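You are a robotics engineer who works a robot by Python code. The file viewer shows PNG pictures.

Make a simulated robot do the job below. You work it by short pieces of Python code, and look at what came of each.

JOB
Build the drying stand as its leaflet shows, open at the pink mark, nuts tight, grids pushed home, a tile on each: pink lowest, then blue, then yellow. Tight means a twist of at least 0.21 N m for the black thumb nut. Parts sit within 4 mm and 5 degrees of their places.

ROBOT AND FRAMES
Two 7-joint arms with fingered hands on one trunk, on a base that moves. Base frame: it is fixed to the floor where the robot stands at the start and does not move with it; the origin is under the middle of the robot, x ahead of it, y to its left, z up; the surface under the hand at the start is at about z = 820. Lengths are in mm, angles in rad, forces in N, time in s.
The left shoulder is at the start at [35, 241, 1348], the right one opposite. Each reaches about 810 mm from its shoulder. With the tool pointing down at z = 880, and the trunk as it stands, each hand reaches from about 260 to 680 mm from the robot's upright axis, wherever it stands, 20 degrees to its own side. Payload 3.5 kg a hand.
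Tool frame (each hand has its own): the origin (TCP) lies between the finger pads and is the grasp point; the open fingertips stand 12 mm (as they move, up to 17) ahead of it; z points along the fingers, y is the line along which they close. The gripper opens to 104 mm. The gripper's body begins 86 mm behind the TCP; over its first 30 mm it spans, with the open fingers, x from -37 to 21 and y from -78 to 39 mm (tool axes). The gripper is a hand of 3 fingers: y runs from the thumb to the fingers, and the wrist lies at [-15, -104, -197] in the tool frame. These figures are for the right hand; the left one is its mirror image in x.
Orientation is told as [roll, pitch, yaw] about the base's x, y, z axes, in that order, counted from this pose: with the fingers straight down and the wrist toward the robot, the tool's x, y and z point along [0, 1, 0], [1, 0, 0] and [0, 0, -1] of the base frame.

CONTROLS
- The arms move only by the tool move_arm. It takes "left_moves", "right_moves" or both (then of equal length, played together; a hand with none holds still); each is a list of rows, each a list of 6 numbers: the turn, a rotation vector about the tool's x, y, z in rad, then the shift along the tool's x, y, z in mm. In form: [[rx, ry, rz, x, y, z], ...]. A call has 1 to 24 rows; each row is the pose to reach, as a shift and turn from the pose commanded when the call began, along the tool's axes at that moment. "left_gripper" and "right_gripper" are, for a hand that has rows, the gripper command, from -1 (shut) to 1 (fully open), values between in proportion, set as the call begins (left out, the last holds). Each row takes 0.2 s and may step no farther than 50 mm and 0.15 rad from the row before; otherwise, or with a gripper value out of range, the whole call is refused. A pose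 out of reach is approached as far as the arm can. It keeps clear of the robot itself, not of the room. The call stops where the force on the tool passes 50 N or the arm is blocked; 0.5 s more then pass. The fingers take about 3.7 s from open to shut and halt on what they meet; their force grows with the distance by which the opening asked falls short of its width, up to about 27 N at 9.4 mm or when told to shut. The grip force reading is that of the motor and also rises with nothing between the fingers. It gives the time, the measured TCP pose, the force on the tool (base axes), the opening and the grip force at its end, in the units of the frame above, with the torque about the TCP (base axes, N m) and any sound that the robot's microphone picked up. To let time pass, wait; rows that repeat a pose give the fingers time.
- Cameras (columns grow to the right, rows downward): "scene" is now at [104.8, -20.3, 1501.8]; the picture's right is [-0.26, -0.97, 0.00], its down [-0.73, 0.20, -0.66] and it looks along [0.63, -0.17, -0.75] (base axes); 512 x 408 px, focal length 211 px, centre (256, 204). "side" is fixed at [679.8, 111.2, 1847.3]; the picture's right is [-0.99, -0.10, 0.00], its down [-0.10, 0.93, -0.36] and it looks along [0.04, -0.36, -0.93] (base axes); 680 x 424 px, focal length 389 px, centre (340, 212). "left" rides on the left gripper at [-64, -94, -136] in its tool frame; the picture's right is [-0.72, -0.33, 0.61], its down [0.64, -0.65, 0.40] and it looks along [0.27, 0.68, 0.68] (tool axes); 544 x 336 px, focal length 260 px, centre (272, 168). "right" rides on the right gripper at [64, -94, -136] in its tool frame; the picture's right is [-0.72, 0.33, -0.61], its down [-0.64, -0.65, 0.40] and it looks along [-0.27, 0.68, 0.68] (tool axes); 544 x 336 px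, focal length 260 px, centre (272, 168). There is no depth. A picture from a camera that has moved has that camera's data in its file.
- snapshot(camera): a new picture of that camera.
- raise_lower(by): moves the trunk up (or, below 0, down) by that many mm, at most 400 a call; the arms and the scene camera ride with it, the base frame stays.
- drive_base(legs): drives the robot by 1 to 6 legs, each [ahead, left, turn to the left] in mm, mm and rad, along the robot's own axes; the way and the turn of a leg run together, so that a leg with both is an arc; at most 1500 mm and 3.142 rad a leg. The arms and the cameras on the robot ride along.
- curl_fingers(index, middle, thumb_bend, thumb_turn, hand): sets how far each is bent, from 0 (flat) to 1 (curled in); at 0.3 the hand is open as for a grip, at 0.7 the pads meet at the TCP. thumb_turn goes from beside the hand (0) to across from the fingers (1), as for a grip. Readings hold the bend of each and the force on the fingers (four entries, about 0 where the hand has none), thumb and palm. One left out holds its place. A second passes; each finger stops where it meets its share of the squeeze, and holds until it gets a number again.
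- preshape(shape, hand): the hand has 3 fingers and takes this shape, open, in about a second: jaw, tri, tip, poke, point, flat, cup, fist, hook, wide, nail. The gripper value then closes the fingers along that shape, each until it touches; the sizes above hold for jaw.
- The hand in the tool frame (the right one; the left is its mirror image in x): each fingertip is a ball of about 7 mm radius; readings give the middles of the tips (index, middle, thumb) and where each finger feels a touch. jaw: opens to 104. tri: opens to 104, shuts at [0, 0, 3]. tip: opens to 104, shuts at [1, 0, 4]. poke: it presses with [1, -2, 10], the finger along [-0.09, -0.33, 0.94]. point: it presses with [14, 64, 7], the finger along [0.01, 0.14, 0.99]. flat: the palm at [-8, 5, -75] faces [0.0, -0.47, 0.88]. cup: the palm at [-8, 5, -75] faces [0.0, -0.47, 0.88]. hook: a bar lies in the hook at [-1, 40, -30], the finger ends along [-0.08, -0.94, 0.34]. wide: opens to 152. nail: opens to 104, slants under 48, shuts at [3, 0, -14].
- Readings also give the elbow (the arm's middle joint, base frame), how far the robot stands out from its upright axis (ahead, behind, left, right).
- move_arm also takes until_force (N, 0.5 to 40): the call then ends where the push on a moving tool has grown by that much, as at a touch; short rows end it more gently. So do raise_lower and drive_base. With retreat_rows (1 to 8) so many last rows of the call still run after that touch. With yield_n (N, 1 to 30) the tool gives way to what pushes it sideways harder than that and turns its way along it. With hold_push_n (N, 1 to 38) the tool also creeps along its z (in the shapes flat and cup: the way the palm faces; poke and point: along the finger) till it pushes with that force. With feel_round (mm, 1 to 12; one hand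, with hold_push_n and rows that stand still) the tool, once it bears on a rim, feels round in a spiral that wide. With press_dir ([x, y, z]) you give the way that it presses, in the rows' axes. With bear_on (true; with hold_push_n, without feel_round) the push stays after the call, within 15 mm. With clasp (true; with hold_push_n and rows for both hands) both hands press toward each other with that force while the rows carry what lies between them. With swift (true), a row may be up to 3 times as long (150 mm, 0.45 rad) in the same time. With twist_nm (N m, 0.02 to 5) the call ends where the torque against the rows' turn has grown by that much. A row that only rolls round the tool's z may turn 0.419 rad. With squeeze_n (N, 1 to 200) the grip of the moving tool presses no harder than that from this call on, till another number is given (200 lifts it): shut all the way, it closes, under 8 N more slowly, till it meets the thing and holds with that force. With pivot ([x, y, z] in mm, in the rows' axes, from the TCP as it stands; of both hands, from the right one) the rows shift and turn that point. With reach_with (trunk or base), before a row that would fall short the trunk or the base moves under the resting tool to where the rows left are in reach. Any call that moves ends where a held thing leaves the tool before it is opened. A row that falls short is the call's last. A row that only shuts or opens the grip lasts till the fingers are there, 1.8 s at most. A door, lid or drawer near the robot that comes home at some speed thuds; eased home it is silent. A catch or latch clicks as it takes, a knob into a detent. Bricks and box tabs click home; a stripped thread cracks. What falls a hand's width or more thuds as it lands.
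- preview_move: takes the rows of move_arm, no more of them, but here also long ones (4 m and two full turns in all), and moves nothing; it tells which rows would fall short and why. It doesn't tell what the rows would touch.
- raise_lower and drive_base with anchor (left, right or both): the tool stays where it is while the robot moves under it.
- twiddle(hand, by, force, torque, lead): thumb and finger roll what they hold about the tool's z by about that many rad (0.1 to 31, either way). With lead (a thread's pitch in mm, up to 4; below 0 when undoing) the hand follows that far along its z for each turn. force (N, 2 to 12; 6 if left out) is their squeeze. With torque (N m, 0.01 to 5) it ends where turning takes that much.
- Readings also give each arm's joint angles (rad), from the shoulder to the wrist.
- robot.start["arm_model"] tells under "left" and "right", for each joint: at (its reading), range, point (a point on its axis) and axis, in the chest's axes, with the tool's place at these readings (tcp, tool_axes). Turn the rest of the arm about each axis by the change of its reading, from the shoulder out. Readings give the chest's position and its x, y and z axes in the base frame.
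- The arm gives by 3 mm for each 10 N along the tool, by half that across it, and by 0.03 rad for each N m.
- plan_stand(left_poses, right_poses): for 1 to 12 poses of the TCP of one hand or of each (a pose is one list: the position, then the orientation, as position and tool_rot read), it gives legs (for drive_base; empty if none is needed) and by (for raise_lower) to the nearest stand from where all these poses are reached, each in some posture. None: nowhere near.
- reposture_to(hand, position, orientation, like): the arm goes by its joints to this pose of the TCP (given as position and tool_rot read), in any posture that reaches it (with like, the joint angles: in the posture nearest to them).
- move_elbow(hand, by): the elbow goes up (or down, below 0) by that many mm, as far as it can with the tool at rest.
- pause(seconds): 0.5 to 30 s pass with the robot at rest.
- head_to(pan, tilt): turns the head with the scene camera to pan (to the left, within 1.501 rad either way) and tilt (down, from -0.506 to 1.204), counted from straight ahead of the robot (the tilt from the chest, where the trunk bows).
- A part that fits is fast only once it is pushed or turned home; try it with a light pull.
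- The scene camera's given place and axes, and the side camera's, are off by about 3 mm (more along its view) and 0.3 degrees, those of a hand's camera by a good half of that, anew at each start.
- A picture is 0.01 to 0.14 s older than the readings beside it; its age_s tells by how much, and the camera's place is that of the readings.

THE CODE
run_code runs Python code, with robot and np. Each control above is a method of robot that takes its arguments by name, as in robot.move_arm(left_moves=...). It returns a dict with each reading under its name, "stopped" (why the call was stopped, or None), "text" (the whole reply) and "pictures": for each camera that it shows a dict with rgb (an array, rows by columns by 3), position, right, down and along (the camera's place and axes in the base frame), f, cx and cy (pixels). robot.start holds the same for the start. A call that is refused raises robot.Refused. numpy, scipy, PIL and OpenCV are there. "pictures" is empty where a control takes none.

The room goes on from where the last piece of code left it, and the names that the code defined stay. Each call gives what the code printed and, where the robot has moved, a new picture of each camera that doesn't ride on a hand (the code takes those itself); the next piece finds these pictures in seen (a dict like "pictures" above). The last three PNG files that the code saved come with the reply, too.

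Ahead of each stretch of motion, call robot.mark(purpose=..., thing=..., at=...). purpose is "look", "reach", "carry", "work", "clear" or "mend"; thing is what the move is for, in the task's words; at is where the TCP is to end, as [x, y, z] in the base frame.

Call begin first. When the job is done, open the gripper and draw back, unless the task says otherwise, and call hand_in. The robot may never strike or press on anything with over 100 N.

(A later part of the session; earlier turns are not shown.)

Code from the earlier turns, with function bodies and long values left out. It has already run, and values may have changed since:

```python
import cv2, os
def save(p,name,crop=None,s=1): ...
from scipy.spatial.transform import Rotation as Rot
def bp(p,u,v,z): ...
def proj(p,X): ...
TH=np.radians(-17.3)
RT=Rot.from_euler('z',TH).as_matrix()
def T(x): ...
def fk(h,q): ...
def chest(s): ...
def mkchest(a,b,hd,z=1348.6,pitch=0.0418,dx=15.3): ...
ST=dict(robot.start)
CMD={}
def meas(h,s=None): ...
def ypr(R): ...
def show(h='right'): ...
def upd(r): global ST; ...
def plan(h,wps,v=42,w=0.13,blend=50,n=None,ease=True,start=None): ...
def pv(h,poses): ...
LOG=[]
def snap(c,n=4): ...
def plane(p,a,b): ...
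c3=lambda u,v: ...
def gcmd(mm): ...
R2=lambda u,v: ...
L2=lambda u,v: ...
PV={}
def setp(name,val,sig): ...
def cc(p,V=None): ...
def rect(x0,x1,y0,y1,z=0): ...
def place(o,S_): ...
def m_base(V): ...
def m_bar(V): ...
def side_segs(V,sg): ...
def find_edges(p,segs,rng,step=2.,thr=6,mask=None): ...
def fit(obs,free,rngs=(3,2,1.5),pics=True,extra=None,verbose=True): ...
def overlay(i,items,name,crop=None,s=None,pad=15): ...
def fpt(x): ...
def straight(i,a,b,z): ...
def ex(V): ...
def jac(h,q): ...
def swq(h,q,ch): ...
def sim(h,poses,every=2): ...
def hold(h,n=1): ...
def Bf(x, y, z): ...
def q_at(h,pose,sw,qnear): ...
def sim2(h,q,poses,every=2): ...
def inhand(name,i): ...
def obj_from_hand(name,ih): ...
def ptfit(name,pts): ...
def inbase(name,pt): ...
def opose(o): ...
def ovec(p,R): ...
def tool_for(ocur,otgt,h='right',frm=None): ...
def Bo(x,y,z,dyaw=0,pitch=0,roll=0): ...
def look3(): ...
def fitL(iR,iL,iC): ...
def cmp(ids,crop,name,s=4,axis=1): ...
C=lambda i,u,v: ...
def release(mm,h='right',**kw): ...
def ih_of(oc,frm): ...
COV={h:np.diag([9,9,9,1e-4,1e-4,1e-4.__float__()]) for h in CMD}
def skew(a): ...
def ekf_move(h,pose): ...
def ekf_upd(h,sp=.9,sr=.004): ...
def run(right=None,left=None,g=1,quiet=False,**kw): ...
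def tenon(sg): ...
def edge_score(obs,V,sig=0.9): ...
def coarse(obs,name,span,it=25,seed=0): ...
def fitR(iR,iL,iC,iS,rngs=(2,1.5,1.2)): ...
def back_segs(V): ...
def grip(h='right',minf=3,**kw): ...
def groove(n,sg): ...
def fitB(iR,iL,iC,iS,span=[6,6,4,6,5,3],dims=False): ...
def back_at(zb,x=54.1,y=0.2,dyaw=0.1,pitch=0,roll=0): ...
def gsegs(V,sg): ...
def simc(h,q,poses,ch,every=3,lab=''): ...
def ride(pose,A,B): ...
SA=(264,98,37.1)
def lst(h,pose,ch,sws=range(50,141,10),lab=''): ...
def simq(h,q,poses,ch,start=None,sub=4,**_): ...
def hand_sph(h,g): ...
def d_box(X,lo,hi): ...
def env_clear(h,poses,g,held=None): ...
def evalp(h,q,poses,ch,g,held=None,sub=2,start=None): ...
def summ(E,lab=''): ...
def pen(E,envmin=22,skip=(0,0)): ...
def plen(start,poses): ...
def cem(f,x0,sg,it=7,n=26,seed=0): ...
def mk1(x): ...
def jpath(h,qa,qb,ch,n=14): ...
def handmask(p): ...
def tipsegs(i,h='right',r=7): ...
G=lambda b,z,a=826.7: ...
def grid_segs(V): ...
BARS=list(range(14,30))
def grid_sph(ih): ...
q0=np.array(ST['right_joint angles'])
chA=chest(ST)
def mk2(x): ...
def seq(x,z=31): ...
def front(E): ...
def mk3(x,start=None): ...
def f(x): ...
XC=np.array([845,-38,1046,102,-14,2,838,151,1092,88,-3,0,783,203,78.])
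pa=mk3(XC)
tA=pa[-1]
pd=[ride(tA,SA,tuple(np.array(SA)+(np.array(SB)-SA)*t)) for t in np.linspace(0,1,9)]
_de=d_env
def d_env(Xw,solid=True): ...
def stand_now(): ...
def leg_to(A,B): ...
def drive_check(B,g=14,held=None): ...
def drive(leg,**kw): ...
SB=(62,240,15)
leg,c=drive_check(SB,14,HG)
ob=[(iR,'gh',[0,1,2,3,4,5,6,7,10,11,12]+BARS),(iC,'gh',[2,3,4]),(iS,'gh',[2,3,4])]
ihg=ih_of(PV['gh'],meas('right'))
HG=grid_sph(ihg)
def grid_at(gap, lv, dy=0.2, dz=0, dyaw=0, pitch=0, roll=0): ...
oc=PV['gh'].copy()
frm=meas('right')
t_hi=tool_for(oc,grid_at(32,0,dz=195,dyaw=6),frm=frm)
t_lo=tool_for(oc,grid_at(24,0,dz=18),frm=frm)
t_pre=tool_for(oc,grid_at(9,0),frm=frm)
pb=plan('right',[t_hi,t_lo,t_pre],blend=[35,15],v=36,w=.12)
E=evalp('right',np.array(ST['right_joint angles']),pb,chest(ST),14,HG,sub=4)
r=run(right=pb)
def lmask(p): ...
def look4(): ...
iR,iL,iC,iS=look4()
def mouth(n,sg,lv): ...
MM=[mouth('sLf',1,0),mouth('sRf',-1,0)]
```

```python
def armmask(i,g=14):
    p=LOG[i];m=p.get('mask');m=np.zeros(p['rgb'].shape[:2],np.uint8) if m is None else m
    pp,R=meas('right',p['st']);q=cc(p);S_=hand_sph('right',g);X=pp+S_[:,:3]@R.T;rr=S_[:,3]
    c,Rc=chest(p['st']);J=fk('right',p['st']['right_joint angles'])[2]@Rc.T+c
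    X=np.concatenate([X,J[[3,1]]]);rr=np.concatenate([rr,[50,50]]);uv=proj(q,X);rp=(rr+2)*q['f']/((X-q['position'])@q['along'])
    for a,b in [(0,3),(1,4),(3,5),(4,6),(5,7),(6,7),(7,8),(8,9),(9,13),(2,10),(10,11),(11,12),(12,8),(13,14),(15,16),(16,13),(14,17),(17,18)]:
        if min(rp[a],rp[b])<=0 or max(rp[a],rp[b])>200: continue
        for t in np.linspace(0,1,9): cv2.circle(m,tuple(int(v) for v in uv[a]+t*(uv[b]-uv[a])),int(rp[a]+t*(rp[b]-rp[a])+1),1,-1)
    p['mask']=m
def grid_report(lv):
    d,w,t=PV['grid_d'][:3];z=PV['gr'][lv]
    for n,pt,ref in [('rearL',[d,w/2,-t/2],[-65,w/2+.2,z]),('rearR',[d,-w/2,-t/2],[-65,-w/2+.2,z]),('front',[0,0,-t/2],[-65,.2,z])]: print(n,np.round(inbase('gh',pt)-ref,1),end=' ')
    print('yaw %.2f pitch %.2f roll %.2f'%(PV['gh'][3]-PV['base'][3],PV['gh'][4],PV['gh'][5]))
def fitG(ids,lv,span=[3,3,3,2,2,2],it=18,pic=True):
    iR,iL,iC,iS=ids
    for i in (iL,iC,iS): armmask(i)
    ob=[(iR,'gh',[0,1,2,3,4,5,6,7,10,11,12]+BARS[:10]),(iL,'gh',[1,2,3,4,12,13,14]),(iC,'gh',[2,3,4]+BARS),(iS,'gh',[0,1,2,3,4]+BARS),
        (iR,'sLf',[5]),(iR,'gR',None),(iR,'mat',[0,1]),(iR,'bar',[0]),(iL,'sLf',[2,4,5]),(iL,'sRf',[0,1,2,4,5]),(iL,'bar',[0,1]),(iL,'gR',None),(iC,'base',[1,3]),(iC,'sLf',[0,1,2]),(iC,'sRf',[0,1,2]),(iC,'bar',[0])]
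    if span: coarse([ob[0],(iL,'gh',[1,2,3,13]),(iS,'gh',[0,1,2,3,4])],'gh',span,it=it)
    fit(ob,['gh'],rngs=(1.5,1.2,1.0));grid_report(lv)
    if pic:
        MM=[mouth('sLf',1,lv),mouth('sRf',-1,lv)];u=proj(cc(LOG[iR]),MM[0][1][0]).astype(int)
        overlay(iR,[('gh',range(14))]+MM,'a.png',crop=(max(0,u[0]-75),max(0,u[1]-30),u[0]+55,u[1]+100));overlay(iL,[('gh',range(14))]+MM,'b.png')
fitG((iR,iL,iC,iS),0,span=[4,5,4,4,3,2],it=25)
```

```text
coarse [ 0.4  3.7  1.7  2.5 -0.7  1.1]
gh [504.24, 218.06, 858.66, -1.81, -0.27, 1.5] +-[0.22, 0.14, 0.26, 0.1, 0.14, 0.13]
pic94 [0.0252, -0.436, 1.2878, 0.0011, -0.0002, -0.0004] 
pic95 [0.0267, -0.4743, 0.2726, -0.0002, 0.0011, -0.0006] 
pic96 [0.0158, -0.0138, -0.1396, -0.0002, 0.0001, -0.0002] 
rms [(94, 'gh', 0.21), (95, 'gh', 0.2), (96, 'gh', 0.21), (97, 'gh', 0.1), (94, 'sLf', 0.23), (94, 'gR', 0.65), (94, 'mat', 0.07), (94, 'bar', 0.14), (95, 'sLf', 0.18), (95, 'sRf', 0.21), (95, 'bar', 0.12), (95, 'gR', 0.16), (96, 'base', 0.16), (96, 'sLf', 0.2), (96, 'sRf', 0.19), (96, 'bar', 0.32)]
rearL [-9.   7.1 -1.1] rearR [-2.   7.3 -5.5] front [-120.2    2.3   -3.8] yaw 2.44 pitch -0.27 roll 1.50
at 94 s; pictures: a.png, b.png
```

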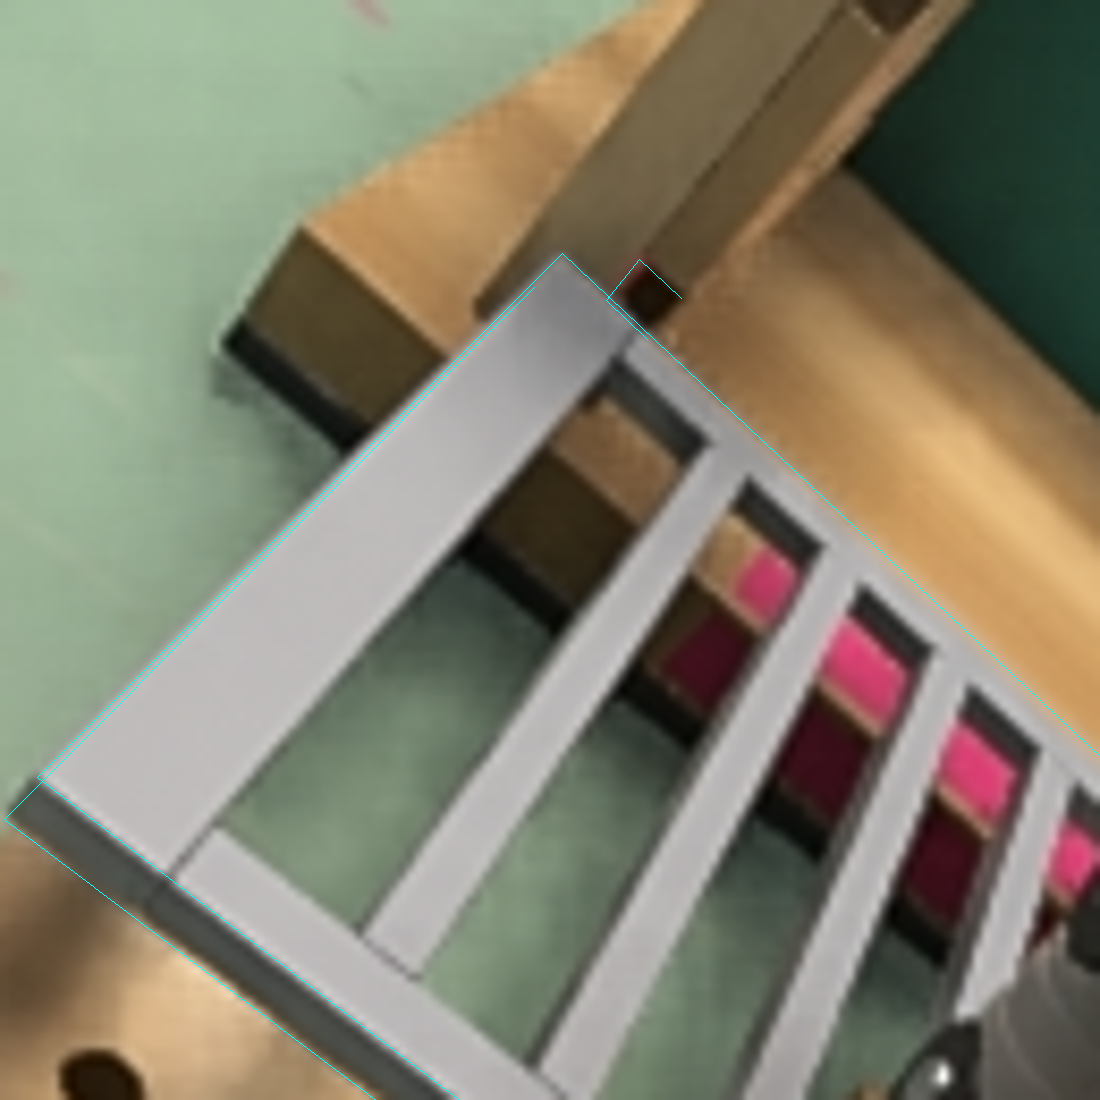

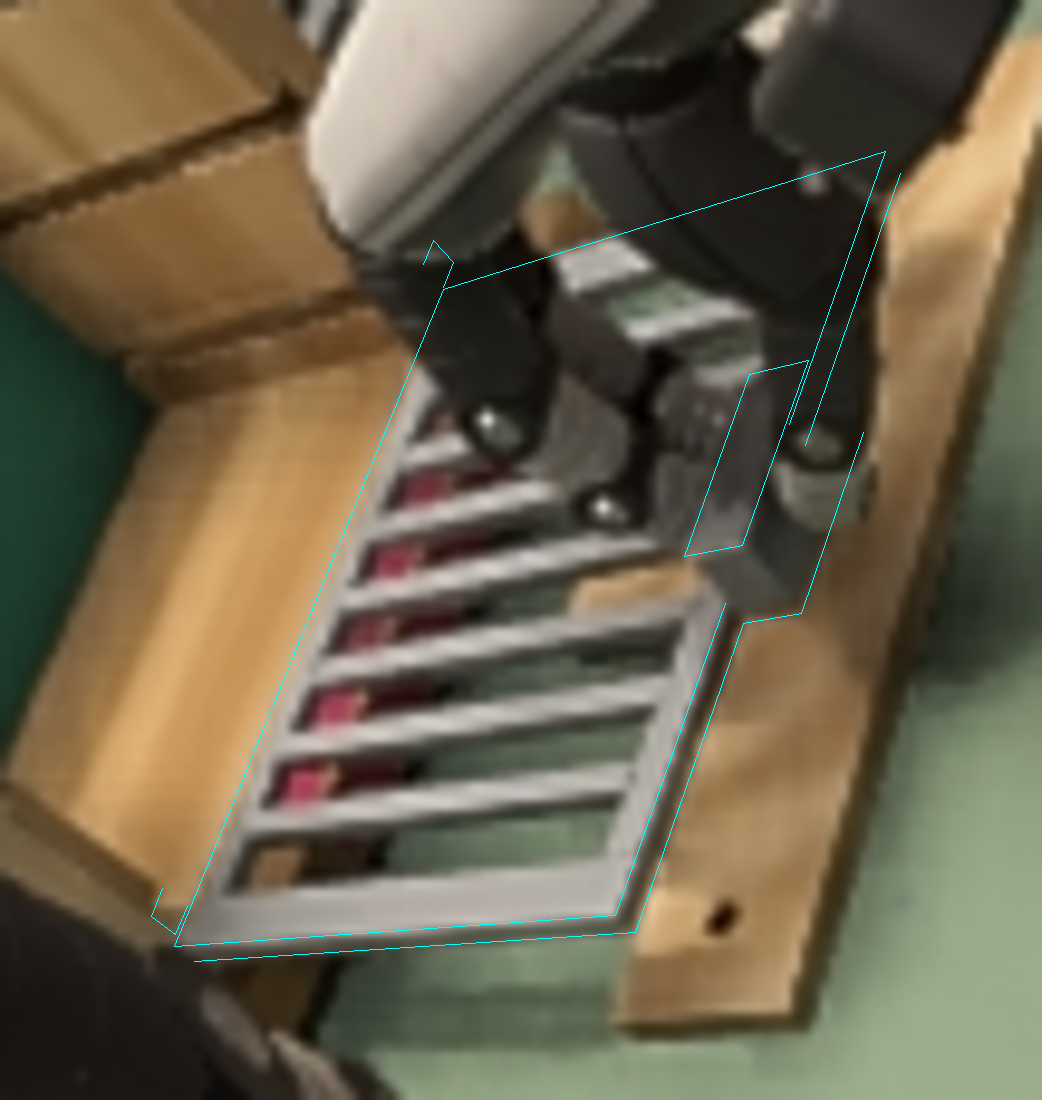

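```python
oc=PV['gh'].copy();ot=grid_at(4,0,dz=-1)
r=run(right=plan('right',[tool_for(oc,ot)],n=4));print(r['right_fingertips'])
ids=look4();setp('gh',ot,[10,10,10,3,3,3]);fitG(ids,0)
```

```text
right t=95.2 tab [497.8 217.5 875.6] ypr [ -6.6 -10.3  -0.9] F [-0.4 -0.2 -1.2] M [-0.03  0.01  0.01] gap 8.6 grip 19.6 ff [11.3, 7.3, 0.0, 0.1, 18.6, 0.0]
   q [0.398, 0.405, -1.14, 1.766, -0.335, -1.508, 1.517] swivel 44 d 413 clear 179 chest z 1347.7 stopped None
[[7.6, 9.9, 2.6], [-9.8, 11.2, 4.0], [0.7, -12.6, 2.4]]
coarse [-1.3  2.9  2.8 -0.5 -0.8  0.8]
gh [504.54, 216.54, 865.13, -5.03, -0.34, -0.28] +-[0.22, 0.14, 0.26, 0.09, 0.13, 0.12]
pic98 [1.4808, 0.6982, 0.6063, -0.0007, 0.0007, 0.0] 
pic99 [0.016, -0.462, 0.2399, -0.0003, 0.0013, -0.0007] 
pic100 [0.0034, 0.015, -0.0777, -0.0004, 0.0001, -0.0002] 
rms [(98, 'gh', 0.2), (99, 'gh', 0.17), (100, 'gh', 0.21), (101, 'gh', 0.18), (98, 'sLf', 0.32), (98, 'gR', 0.16), (98, 'mat', 0.15), (98, 'bar', 0.14), (99, 'sLf', 0.12), (99, 'sRf', 0.22), (99, 'bar', 0.11), (99, 'gR', 0.18), (100, 'base', 0.16), (100, 'sLf', 0.22), (100, 'sRf', 0.22), (100, 'bar', 0.24)]
rearL [-3.9 -0.8  2.9] rearR [-6.1 -0.8  3.7] front [-119.8    0.7    2.6] yaw -0.77 pitch -0.34 roll -0.28
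at 95 s; pictures: scene, side, a.png, b.png
```

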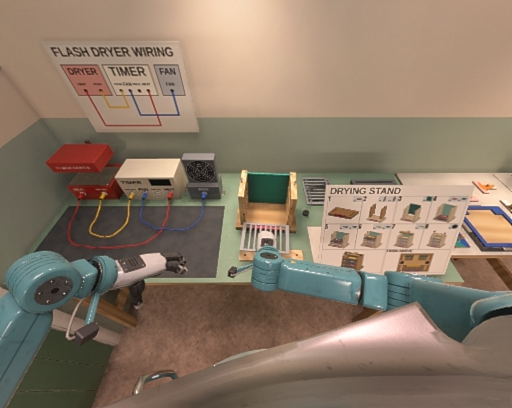

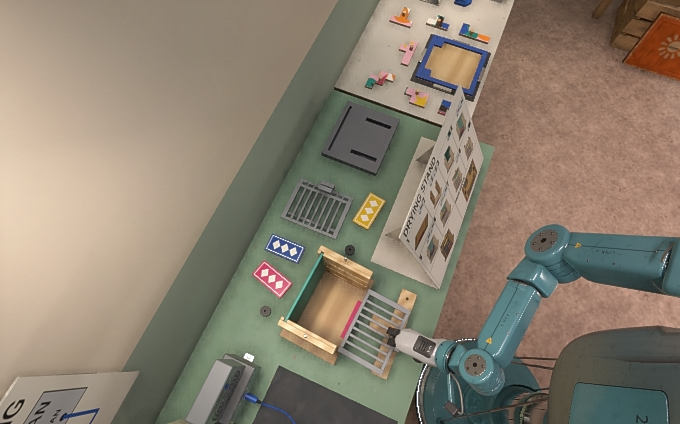

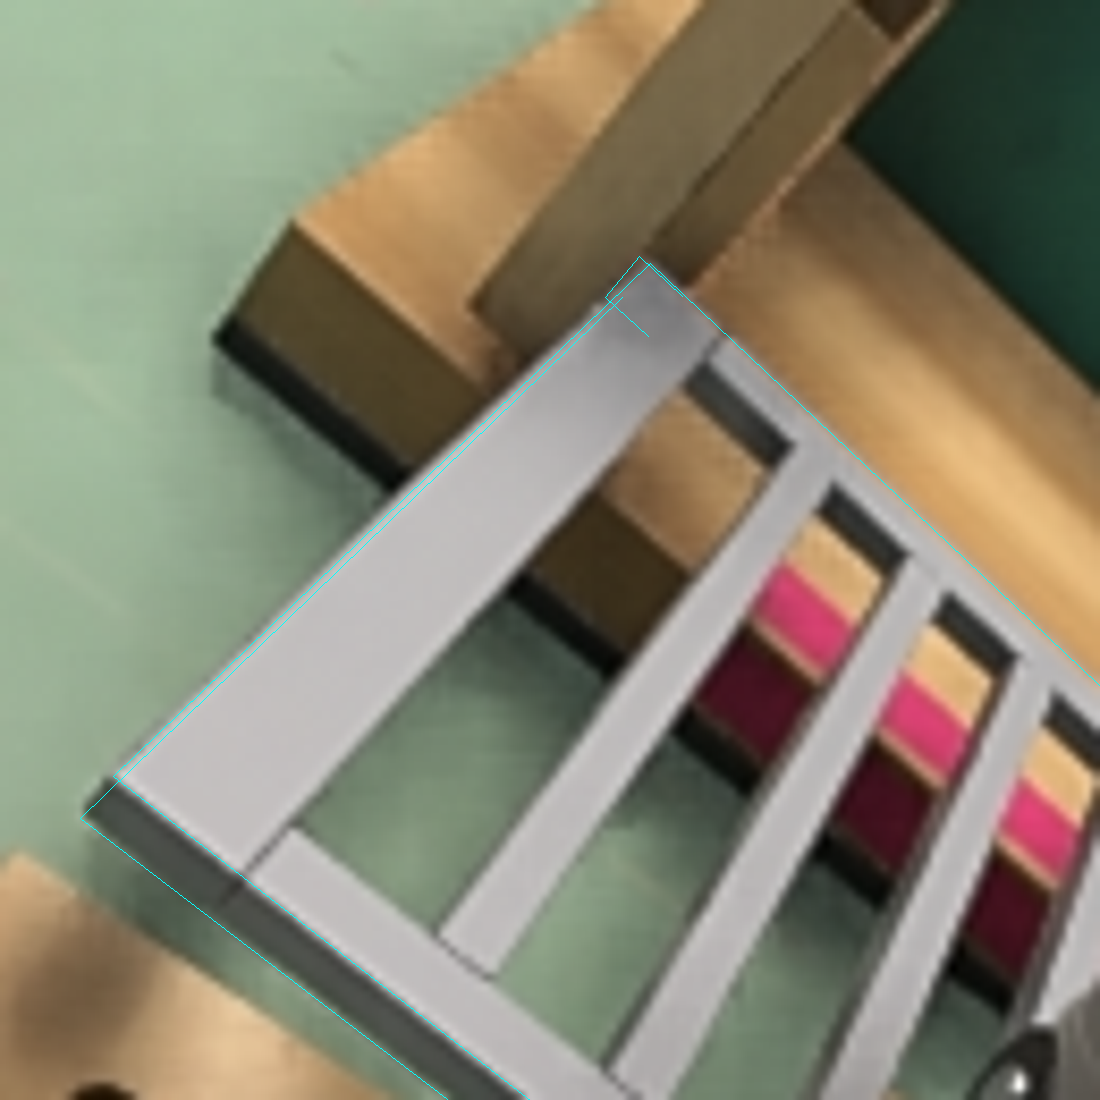

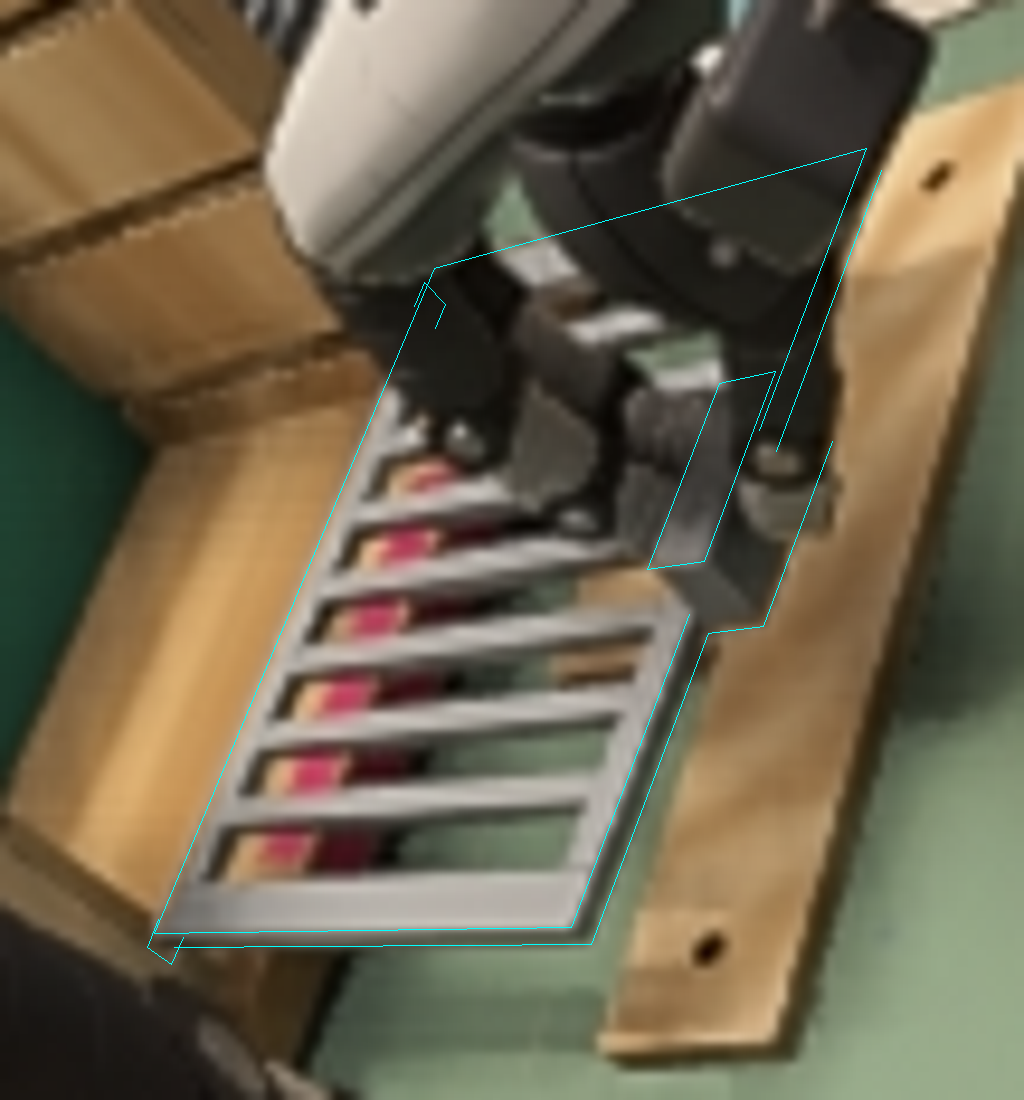

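```python
oc=PV['gh'].copy();ot=grid_at(2.6,0,dy=0,dyaw=-.5,pitch=-.34)
r=run(right=plan('right',[tool_for(oc,ot)],n=3));print(r['right_fingertips'])
ids=look4();setp('gh',ot,[10,10,10,3,3,3]);fitG(ids,0,span=[2,2,2,1.5,1.5,1.5],it=14)
```

```text
right t=96.0 tab [499.6 217.  872.5] ypr [ -6.6 -10.1  -0.4] F [ 0.2  0.9 -0.9] M [0.01 0.01 0.02] gap 8.6 grip 20.8 ff [11.3, 7.3, 0.0, 0.1, 18.6, 0.1]
   q [0.396, 0.408, -1.136, 1.756, -0.332, -1.487, 1.524] swivel 44 d 415 clear 177 chest z 1347.7 stopped None
[[7.6, 9.9, 2.6], [-9.8, 11.2, 4.0], [0.7, -12.6, 2.4]]
coarse [-0.7  0.5  0.4 -0.3 -0.3  0.1]
gh [506.75, 216.17, 862.14, -4.78, -0.31, 0.5] +-[0.22, 0.14, 0.26, 0.09, 0.14, 0.13]
pic102 [0.192, -0.1951, 0.9498, -0.0001, 0.0006, -0.0003] 
pic103 [0.0475, -0.3724, 0.1891, -0.0003, 0.0013, -0.0006] 
pic104 [-0.0511, 0.0103, -0.0749, -0.0004, -0.0003, 0.0003] 
rms [(102, 'gh', 0.2), (103, 'gh', 0.21), (104, 'gh', 0.26), (105, 'gh', 0.11), (102, 'sLf', 0.33), (102, 'gR', 0.31), (102, 'mat', 0.07), (102, 'bar', 0.09), (103, 'sLf', 0.15), (103, 'sRf', 0.22), (103, 'bar', 0.14), (103, 'gR', 0.17), (104, 'base', 0.24), (104, 'sLf', 0.26), (104, 'sRf', 0.26), (104, 'bar', 0.24)]
rearL [-2.  -0.5  1. ] rearR [-3.5 -0.5 -0.5] front [-117.5    0.6   -0.4] yaw -0.53 pitch -0.31 roll 0.50
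at 96 s; pictures: scene, side, a.png, b.png
```

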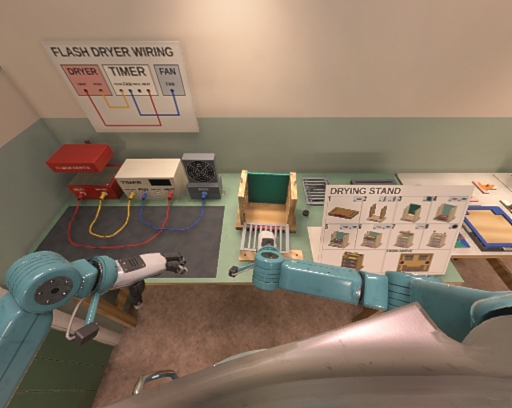

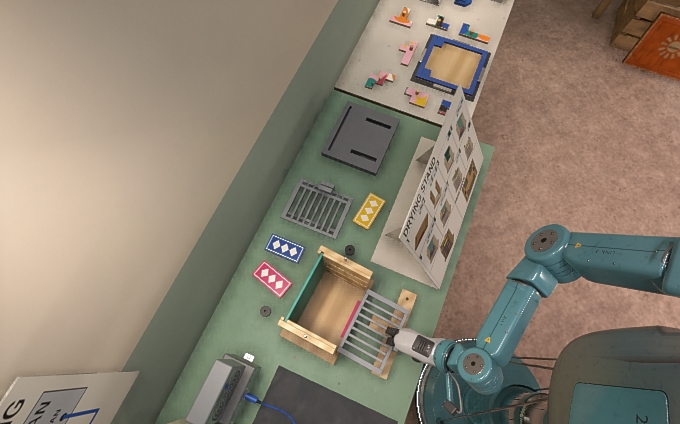

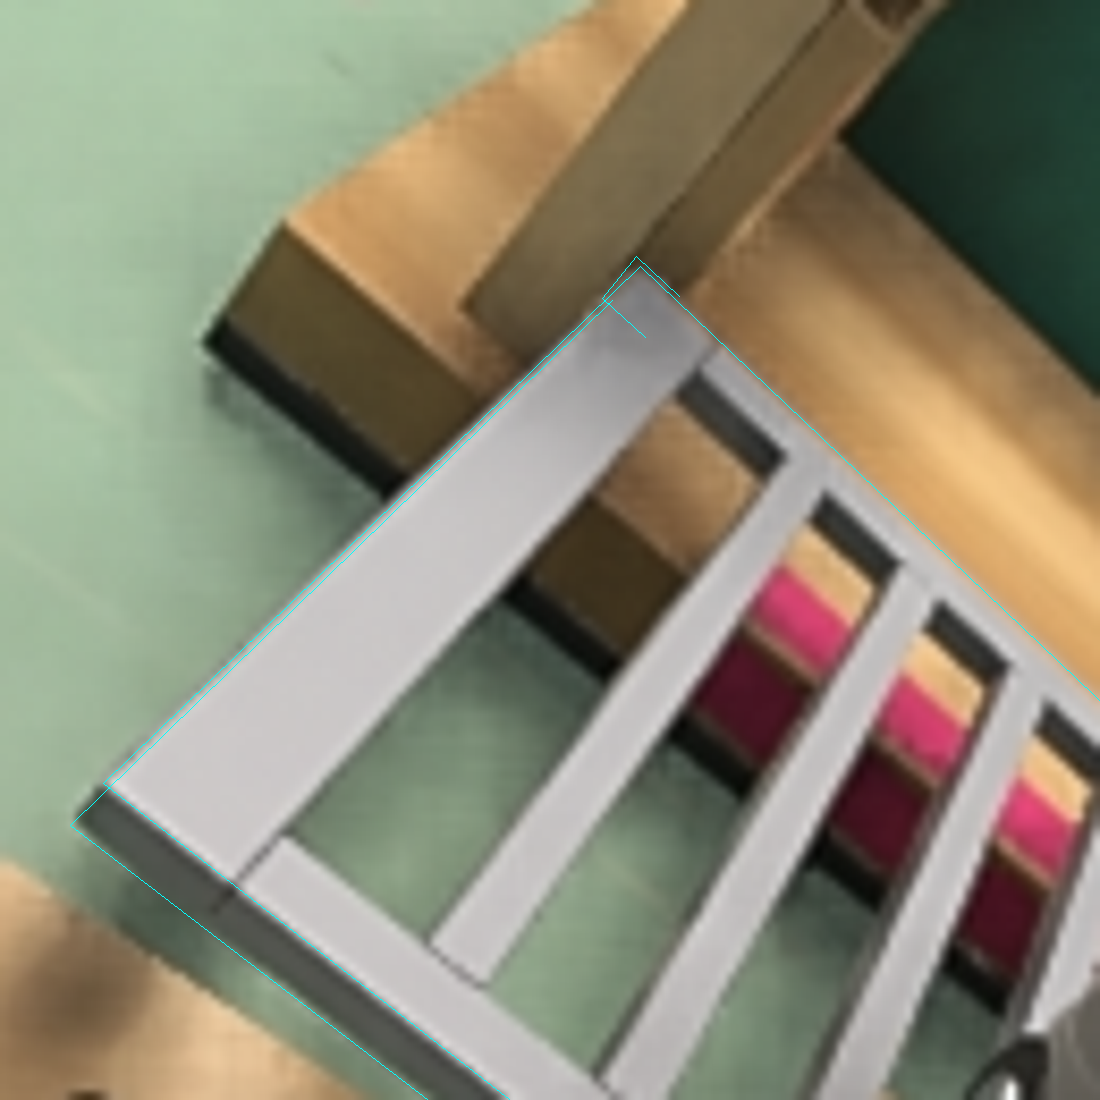

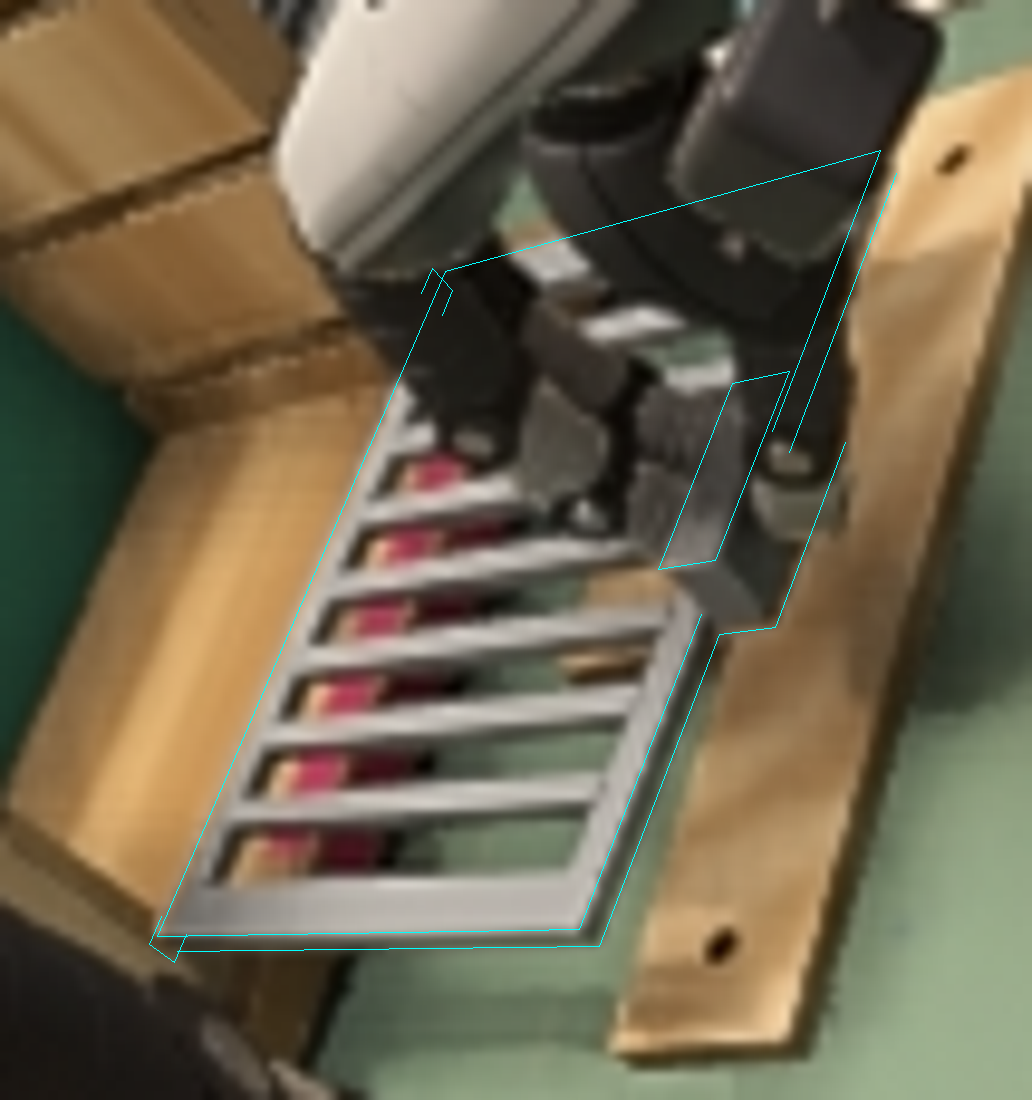

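```python
import inspect
oc=PV['gh'].copy(); oc[5]=0.35; oc[1]+=0.3; frm=CMD['right']
print(inbase('gh',[PV['grid_d'][0],0,-2.9]))
ps=[tool_for(oc,grid_at(gp,0,dy=0,dz=0),frm=frm) for gp in [2,-1,-5,-10,-16,-24]]
for p in ps: print(np.round(T(p[0]),1),np.round(ypr(p[1]),2))
robot.mark(purpose='work',thing='first grid into the lowest groove',at=tool_for(oc,grid_at(-116,0,dy=0),frm=frm)[0].tolist())
r=run(right=ps,g=0,until_force=3)
print(r['text'])
ids=look4()
cmp([ids[0],ids[1]],(0,0,544,336),'a.png',s=1.8,axis=0)
```

```text
[-67.75   -0.298  18.619]
[500.6 216.  871.9] [-5.86 -9.88 -0.96]
[503.6 215.8 871.9] [-5.86 -9.88 -0.96]
[507.6 215.5 871.9] [-5.86 -9.88 -0.96]
[512.6 215.1 871.9] [-5.86 -9.88 -0.96]
[518.6 214.7 871.9] [-5.86 -9.88 -0.96]
[526.6 214.1 871.9] [-5.86 -9.88 -0.96]
  extra {'stopped in row 6 (right hand)': "the force on the tool changed by as much as was asked; the commanded pose now lies on the row's line, as far along as the tool got"}
right t=98.2 tab [522.4 214.6 872.6] ypr [-6.2 -9.9 -0.8] F [-1.   0.4 -0.5] M [ 0.03  0.04 -0.09] gap 7.8 grip 20.0 ff [12.7, 4.7, 0.0, 0.0, 18.6, 0.0]
   q [0.429, 0.408, -1.107, 1.705, -0.29, -1.438, 1.489] swivel 46 d 425 clear 163 chest z 1347.7 stopped stopped in row 6 (right hand): the force on the tool changed by as much as was asked; the commanded pose now lies on the row's line, as far along as the tool got
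time: 98.2
left_position: [468.2, 342.1, 999.8]
left_tool_rot: [0.0, 0.001, -1.084]
left_contact_force: [-0.7, 0.4, -0.5]
left_torque: [0.0, 0.0, 0.02]
left_finger_gap: 103.5
left_grasp_force: 0.2
left_shape: jaw
left_bend: [0.3, 0.3, 0.3, 0.97]
left_finger forces: [0.0, 0.0, 0.0, 0.0, 0.0, 0.0]
left_fingertips: [[-5.6, 58.6, 2.5], [10.8, 58.9, 4.6], [-1.1, -59.0, 2.0]]
left_joint angles: [0.124, 0.59, -0.356, 2.269, 0.86, -1.417, -0.305]
left_elbow: [232.1, 602.6, 1095.0]
right_position: [563.2, 48.5, 873.2]
right_tool_rot: [-0.014, -0.173, -0.412]
right_contact_force: [-0.8, 0.7, -0.5]
right_torque: [0.04, 0.03, -0.09]
right_finger_gap: 7.8
right_grasp_force: 20.0
right_shape: jaw
right_bend: [0.66, 0.7, 0.66, 1.0]
right_finger forces: [12.7, 4.7, 0.0, 0.0, 18.6, 0.0]
right_fingertips: [[4.9, 12.4, 4.2], [-10.9, 9.3, 3.1], [2.5, -11.6, 2.8]]
right_touch: [[5.7, 7.5, 3.1], [-10.0, 3.8, 2.8], [2.7, -6.6, 2.9]]
right_joint angles: [0.429, 0.408, -1.107, 1.705, -0.29, -1.438, 1.489]
right_elbow: [273.1, -136.0, 1085.5]
right joints allow a turn about the tool's z of: [2.269, -1.571]
trunk travel left (down, up): [-443.0, 312.0]
robot x, y, heading: [130.6, 211.5, -0.04]
stands out: [479.0, 240.0, 471.0, 407.0]
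chest position: [145.7, 209.1, 1347.7]
chest axes: [[0.9982, -0.0425, -0.0419], [0.0425, 0.9991, -0.0001], [0.0419, -0.0017, 0.9991]]
head pan, tilt: [-0.264, 0.853]
stopped in row 6 (right hand): the force on the tool changed by as much as was asked; the commanded pose now lies on the row's line, as far along as the tool got
at 98 s; pictures: scene, side, a.png
```

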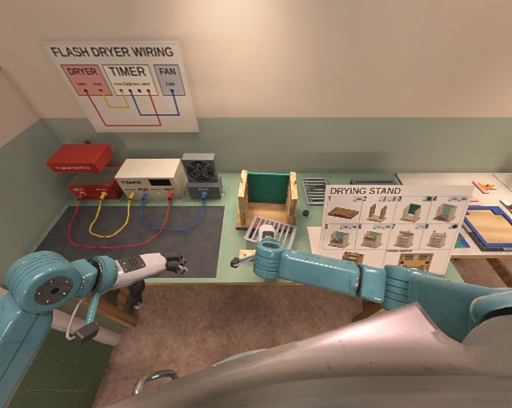

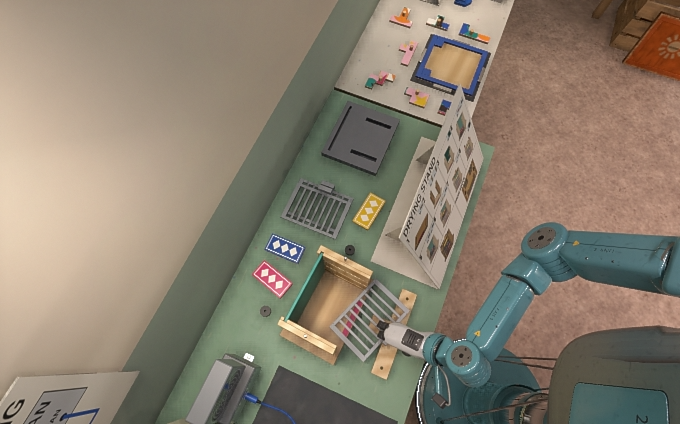

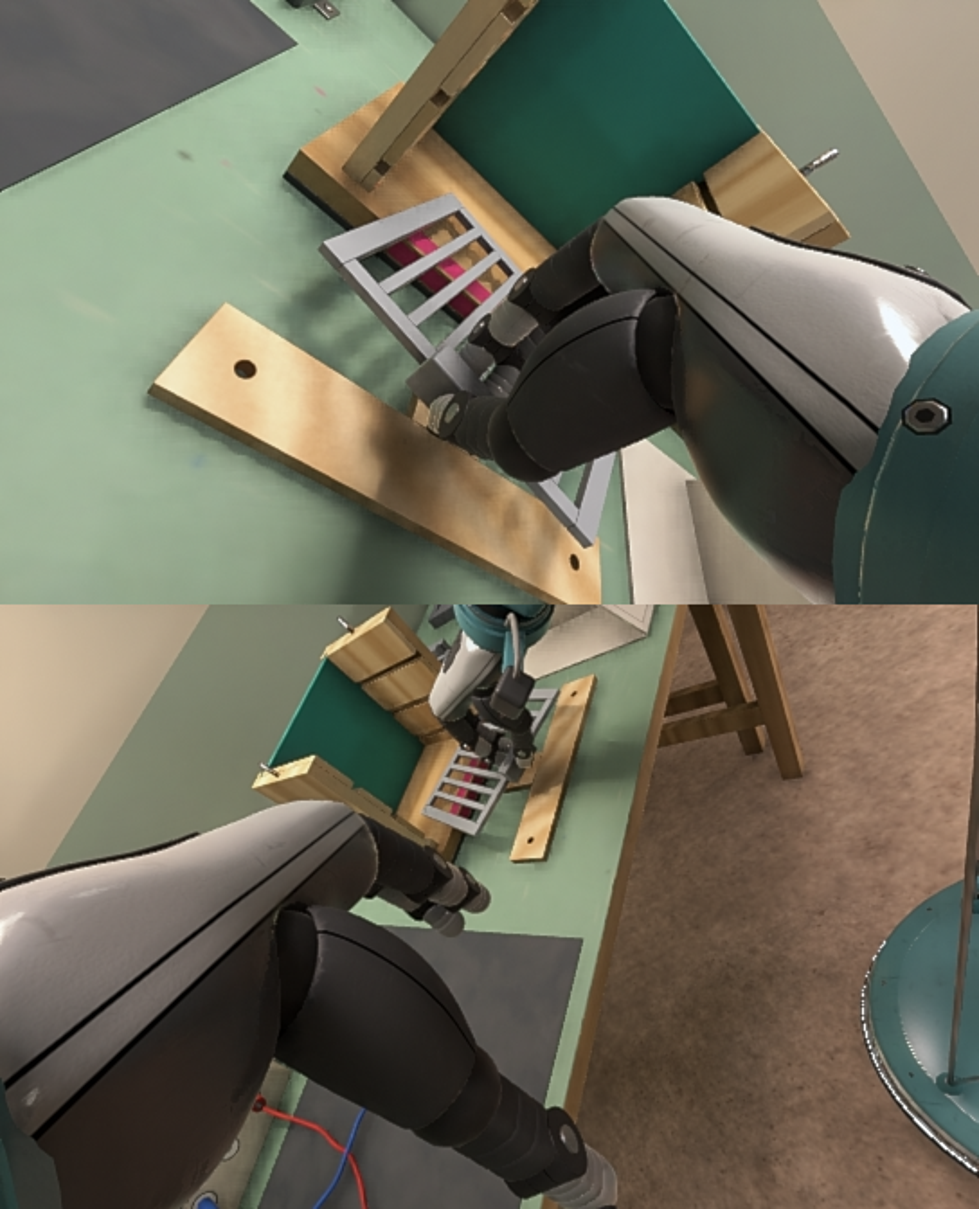

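```python
print(ids)
save(LOG[ids[3]],'a.png',crop=(260,230,440,400),s=6)
save(LOG[ids[2]],'b.png',crop=(225,160,325,270),s=9)
save(LOG[ids[1]],'c.png',crop=(130,0,350,160),s=5)
```

```text
(106, 107, 108, 109)
at 98 s; pictures: a.png, b.png, c.png
```

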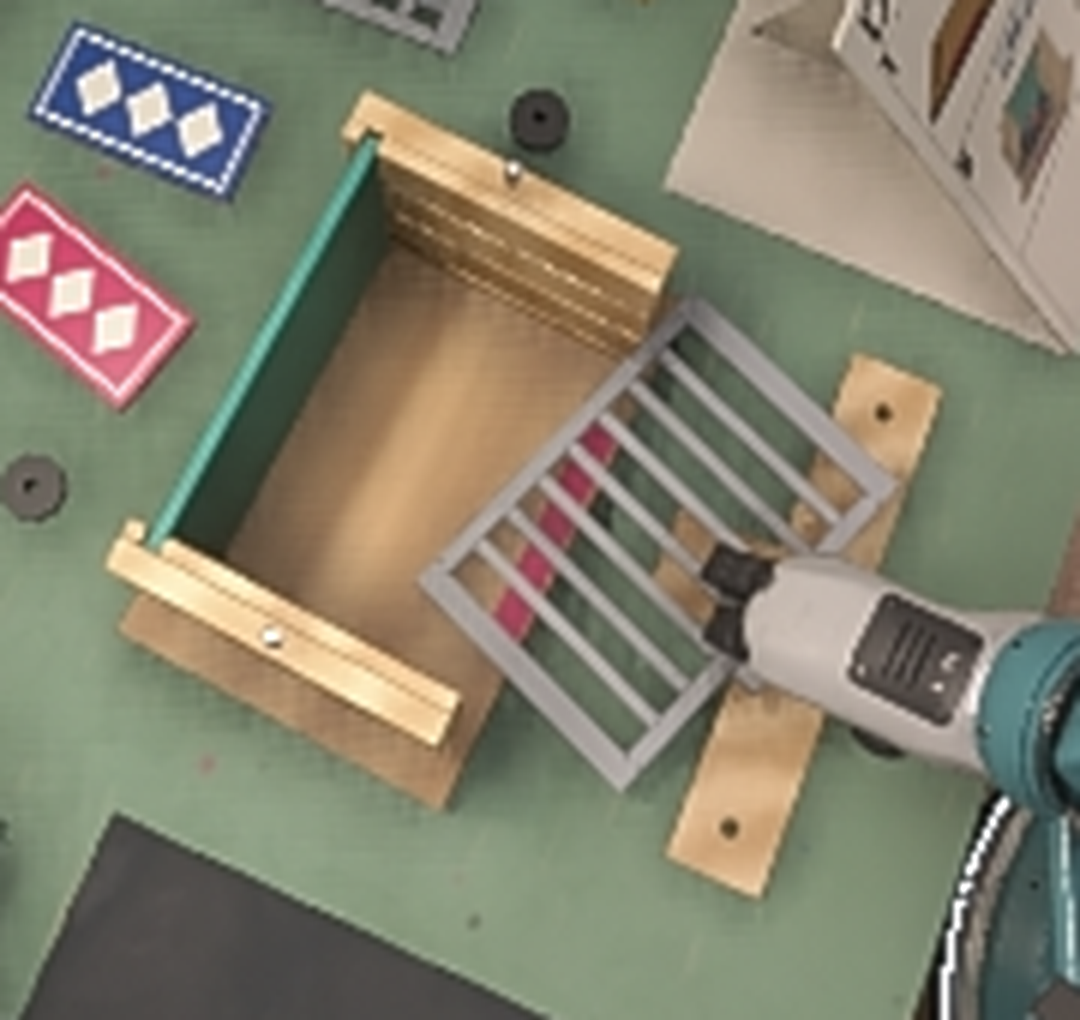

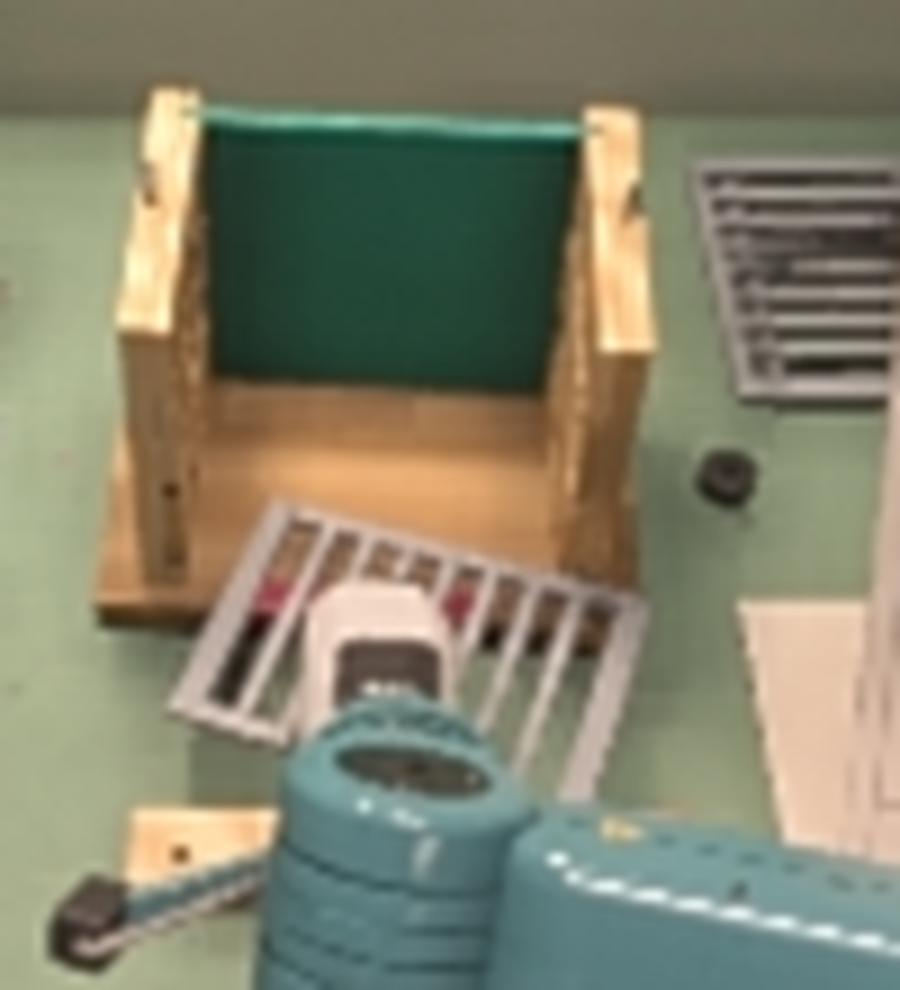

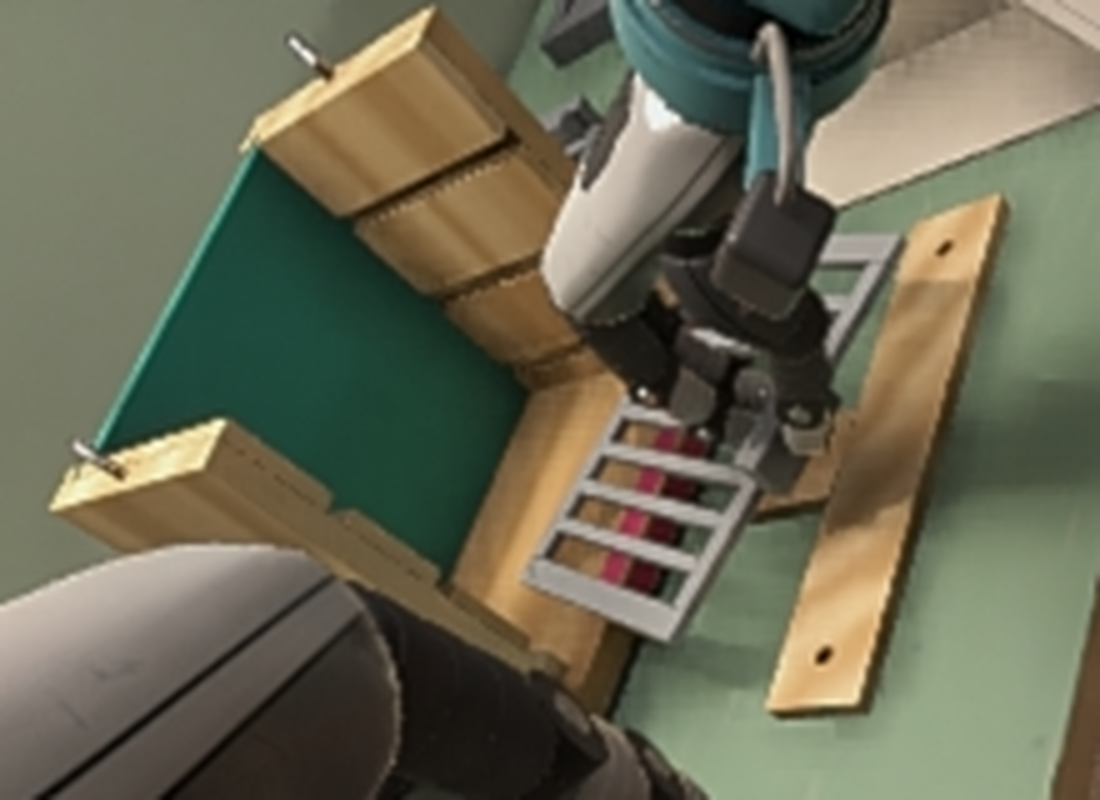

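```python
OC0=PV['gh'].copy(); FRM0=frm
print(PV['grid_d'],PV['gr'],PV['base'])
for i in (102,106): print(i,[k for k in LOG[i].keys()], LOG[i].get('tips'))
print({k:np.round(v,2).tolist() for k,v in PV.items() if not k.startswith('pic')})
```

```text
[114.789 165.327   5.812  18.117  38.939  12.586  13.204  19.012] [ 18.373  66.501 114.732   7.188] [688.738 201.886 841.23   -4.258]
102 ['position', 'right', 'down', 'along', 'f', 'cx', 'cy', 'age_s', 'rgb', 'sd', 'cam', 'st', 'tool', 'cmd', 'id', 'mask', 'gr0.9', 'f32'] None
106 ['position', 'right', 'down', 'along', 'f', 'cx', 'cy', 'age_s', 'rgb', 'sd', 'cam', 'st', 'tool', 'cmd', 'id', 'mask'] None
{'cam_scene': [-0.05, 3.56, -1.41, -0.0, -0.0, 0.0], 'cam_side': [0.7, 0.82, 4.31, -0.0, 0.0, -0.0], 'cam_left': [-0.16, -2.71, 4.46, 0.0, 0.0, 0.0], 'cam_right': [0.53, -0.76, -5.09, 0.0, -0.0, -0.0], 'base': [688.74, 201.89, 841.23, -4.26], 'base_d': [150.0, 230.05, 80.72, 12.47, 180.02], 'bar': [511.93, 192.1, 828.5, -0.39], 'bar_d': [40.01, 220.0, 64.98, 39.97], 'mat': [745.09, 374.89, 819.99, -0.1], 'tile_d': [45.04, 98.08], 'yellow': [692.36, -86.15, 831.18, -7.81], 'pink': [856.2, 192.19, 828.42, 74.77], 'blue': [862.18, 104.31, 828.6, 90.27], 'side_d': [129.89, 12.05, 6.55, 160.62, 50.37, 57.44], 'sL': [768.77, -235.87, 999.36, -0.17, -0.04, 0.0], 'sR': [769.34, -355.21, 999.34, -0.23, 0.37, -0.06], 'sLh': [694.7, 291.95, 1001.81, -3.83, -0.14, 0.01], 'base6': [688.84, 201.68, 840.89, -4.18, -0.04, -0.12], 'sLf': [695.31, 291.58, 1001.62, -3.81, -0.27, 0.05], 'sRh': [682.06, 111.15, 1002.19, -4.67, 0.09, 0.4], 'back_d': [165.44, 5.48, 158.15], 'back': [743.03, 198.09, 1000.21, -4.17, -0.13, -0.36], 'sRf': [682.28, 112.34, 1001.59, -4.42, 0.05, -0.07], 'gr': [18.37, 66.5, 114.73, 7.19], 'grid_d': [114.79, 165.33, 5.81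, 18.12, 38.94, 12.59, 13.2, 19.01], 'g1': [827.66, -68.33, 837.26, 90.51], 'gh': [506.75, 216.17, 862.14, -4.78, -0.31, 0.5], 'bars': [69.9, 18.01, 5.8, 8.0, 8.0]}
at 98 s; pictures: none, as the robot has not moved
```

```python
for i in (102,106):
    s=LOG[i]['st'];print(i,{k:s[k] for k in s if k.startswith('right_') and any(x in k for x in ['finger','touch','bend','force','torque'])})
q=cc(LOG[109])
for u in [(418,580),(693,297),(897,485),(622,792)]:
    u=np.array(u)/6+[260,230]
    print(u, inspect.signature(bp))
```

```text
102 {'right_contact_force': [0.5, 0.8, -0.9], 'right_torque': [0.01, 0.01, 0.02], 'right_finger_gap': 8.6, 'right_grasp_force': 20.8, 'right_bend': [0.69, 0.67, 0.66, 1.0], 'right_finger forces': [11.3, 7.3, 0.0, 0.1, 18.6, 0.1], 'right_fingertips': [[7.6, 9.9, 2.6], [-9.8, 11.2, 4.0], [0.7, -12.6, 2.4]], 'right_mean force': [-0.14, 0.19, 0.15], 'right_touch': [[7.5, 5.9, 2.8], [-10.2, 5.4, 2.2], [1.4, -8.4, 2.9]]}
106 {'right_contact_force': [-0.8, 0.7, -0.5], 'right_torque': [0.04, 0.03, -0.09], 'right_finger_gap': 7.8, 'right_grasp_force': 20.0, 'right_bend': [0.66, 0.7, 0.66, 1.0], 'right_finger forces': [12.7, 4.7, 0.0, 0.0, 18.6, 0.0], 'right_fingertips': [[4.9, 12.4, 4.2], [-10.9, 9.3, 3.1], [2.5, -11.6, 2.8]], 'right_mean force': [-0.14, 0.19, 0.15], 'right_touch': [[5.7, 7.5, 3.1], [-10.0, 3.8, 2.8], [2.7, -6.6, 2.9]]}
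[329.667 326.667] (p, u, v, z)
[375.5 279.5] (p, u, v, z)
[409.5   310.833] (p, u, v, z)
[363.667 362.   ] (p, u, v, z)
at 98 s; pictures: none, as the robot has not moved
```

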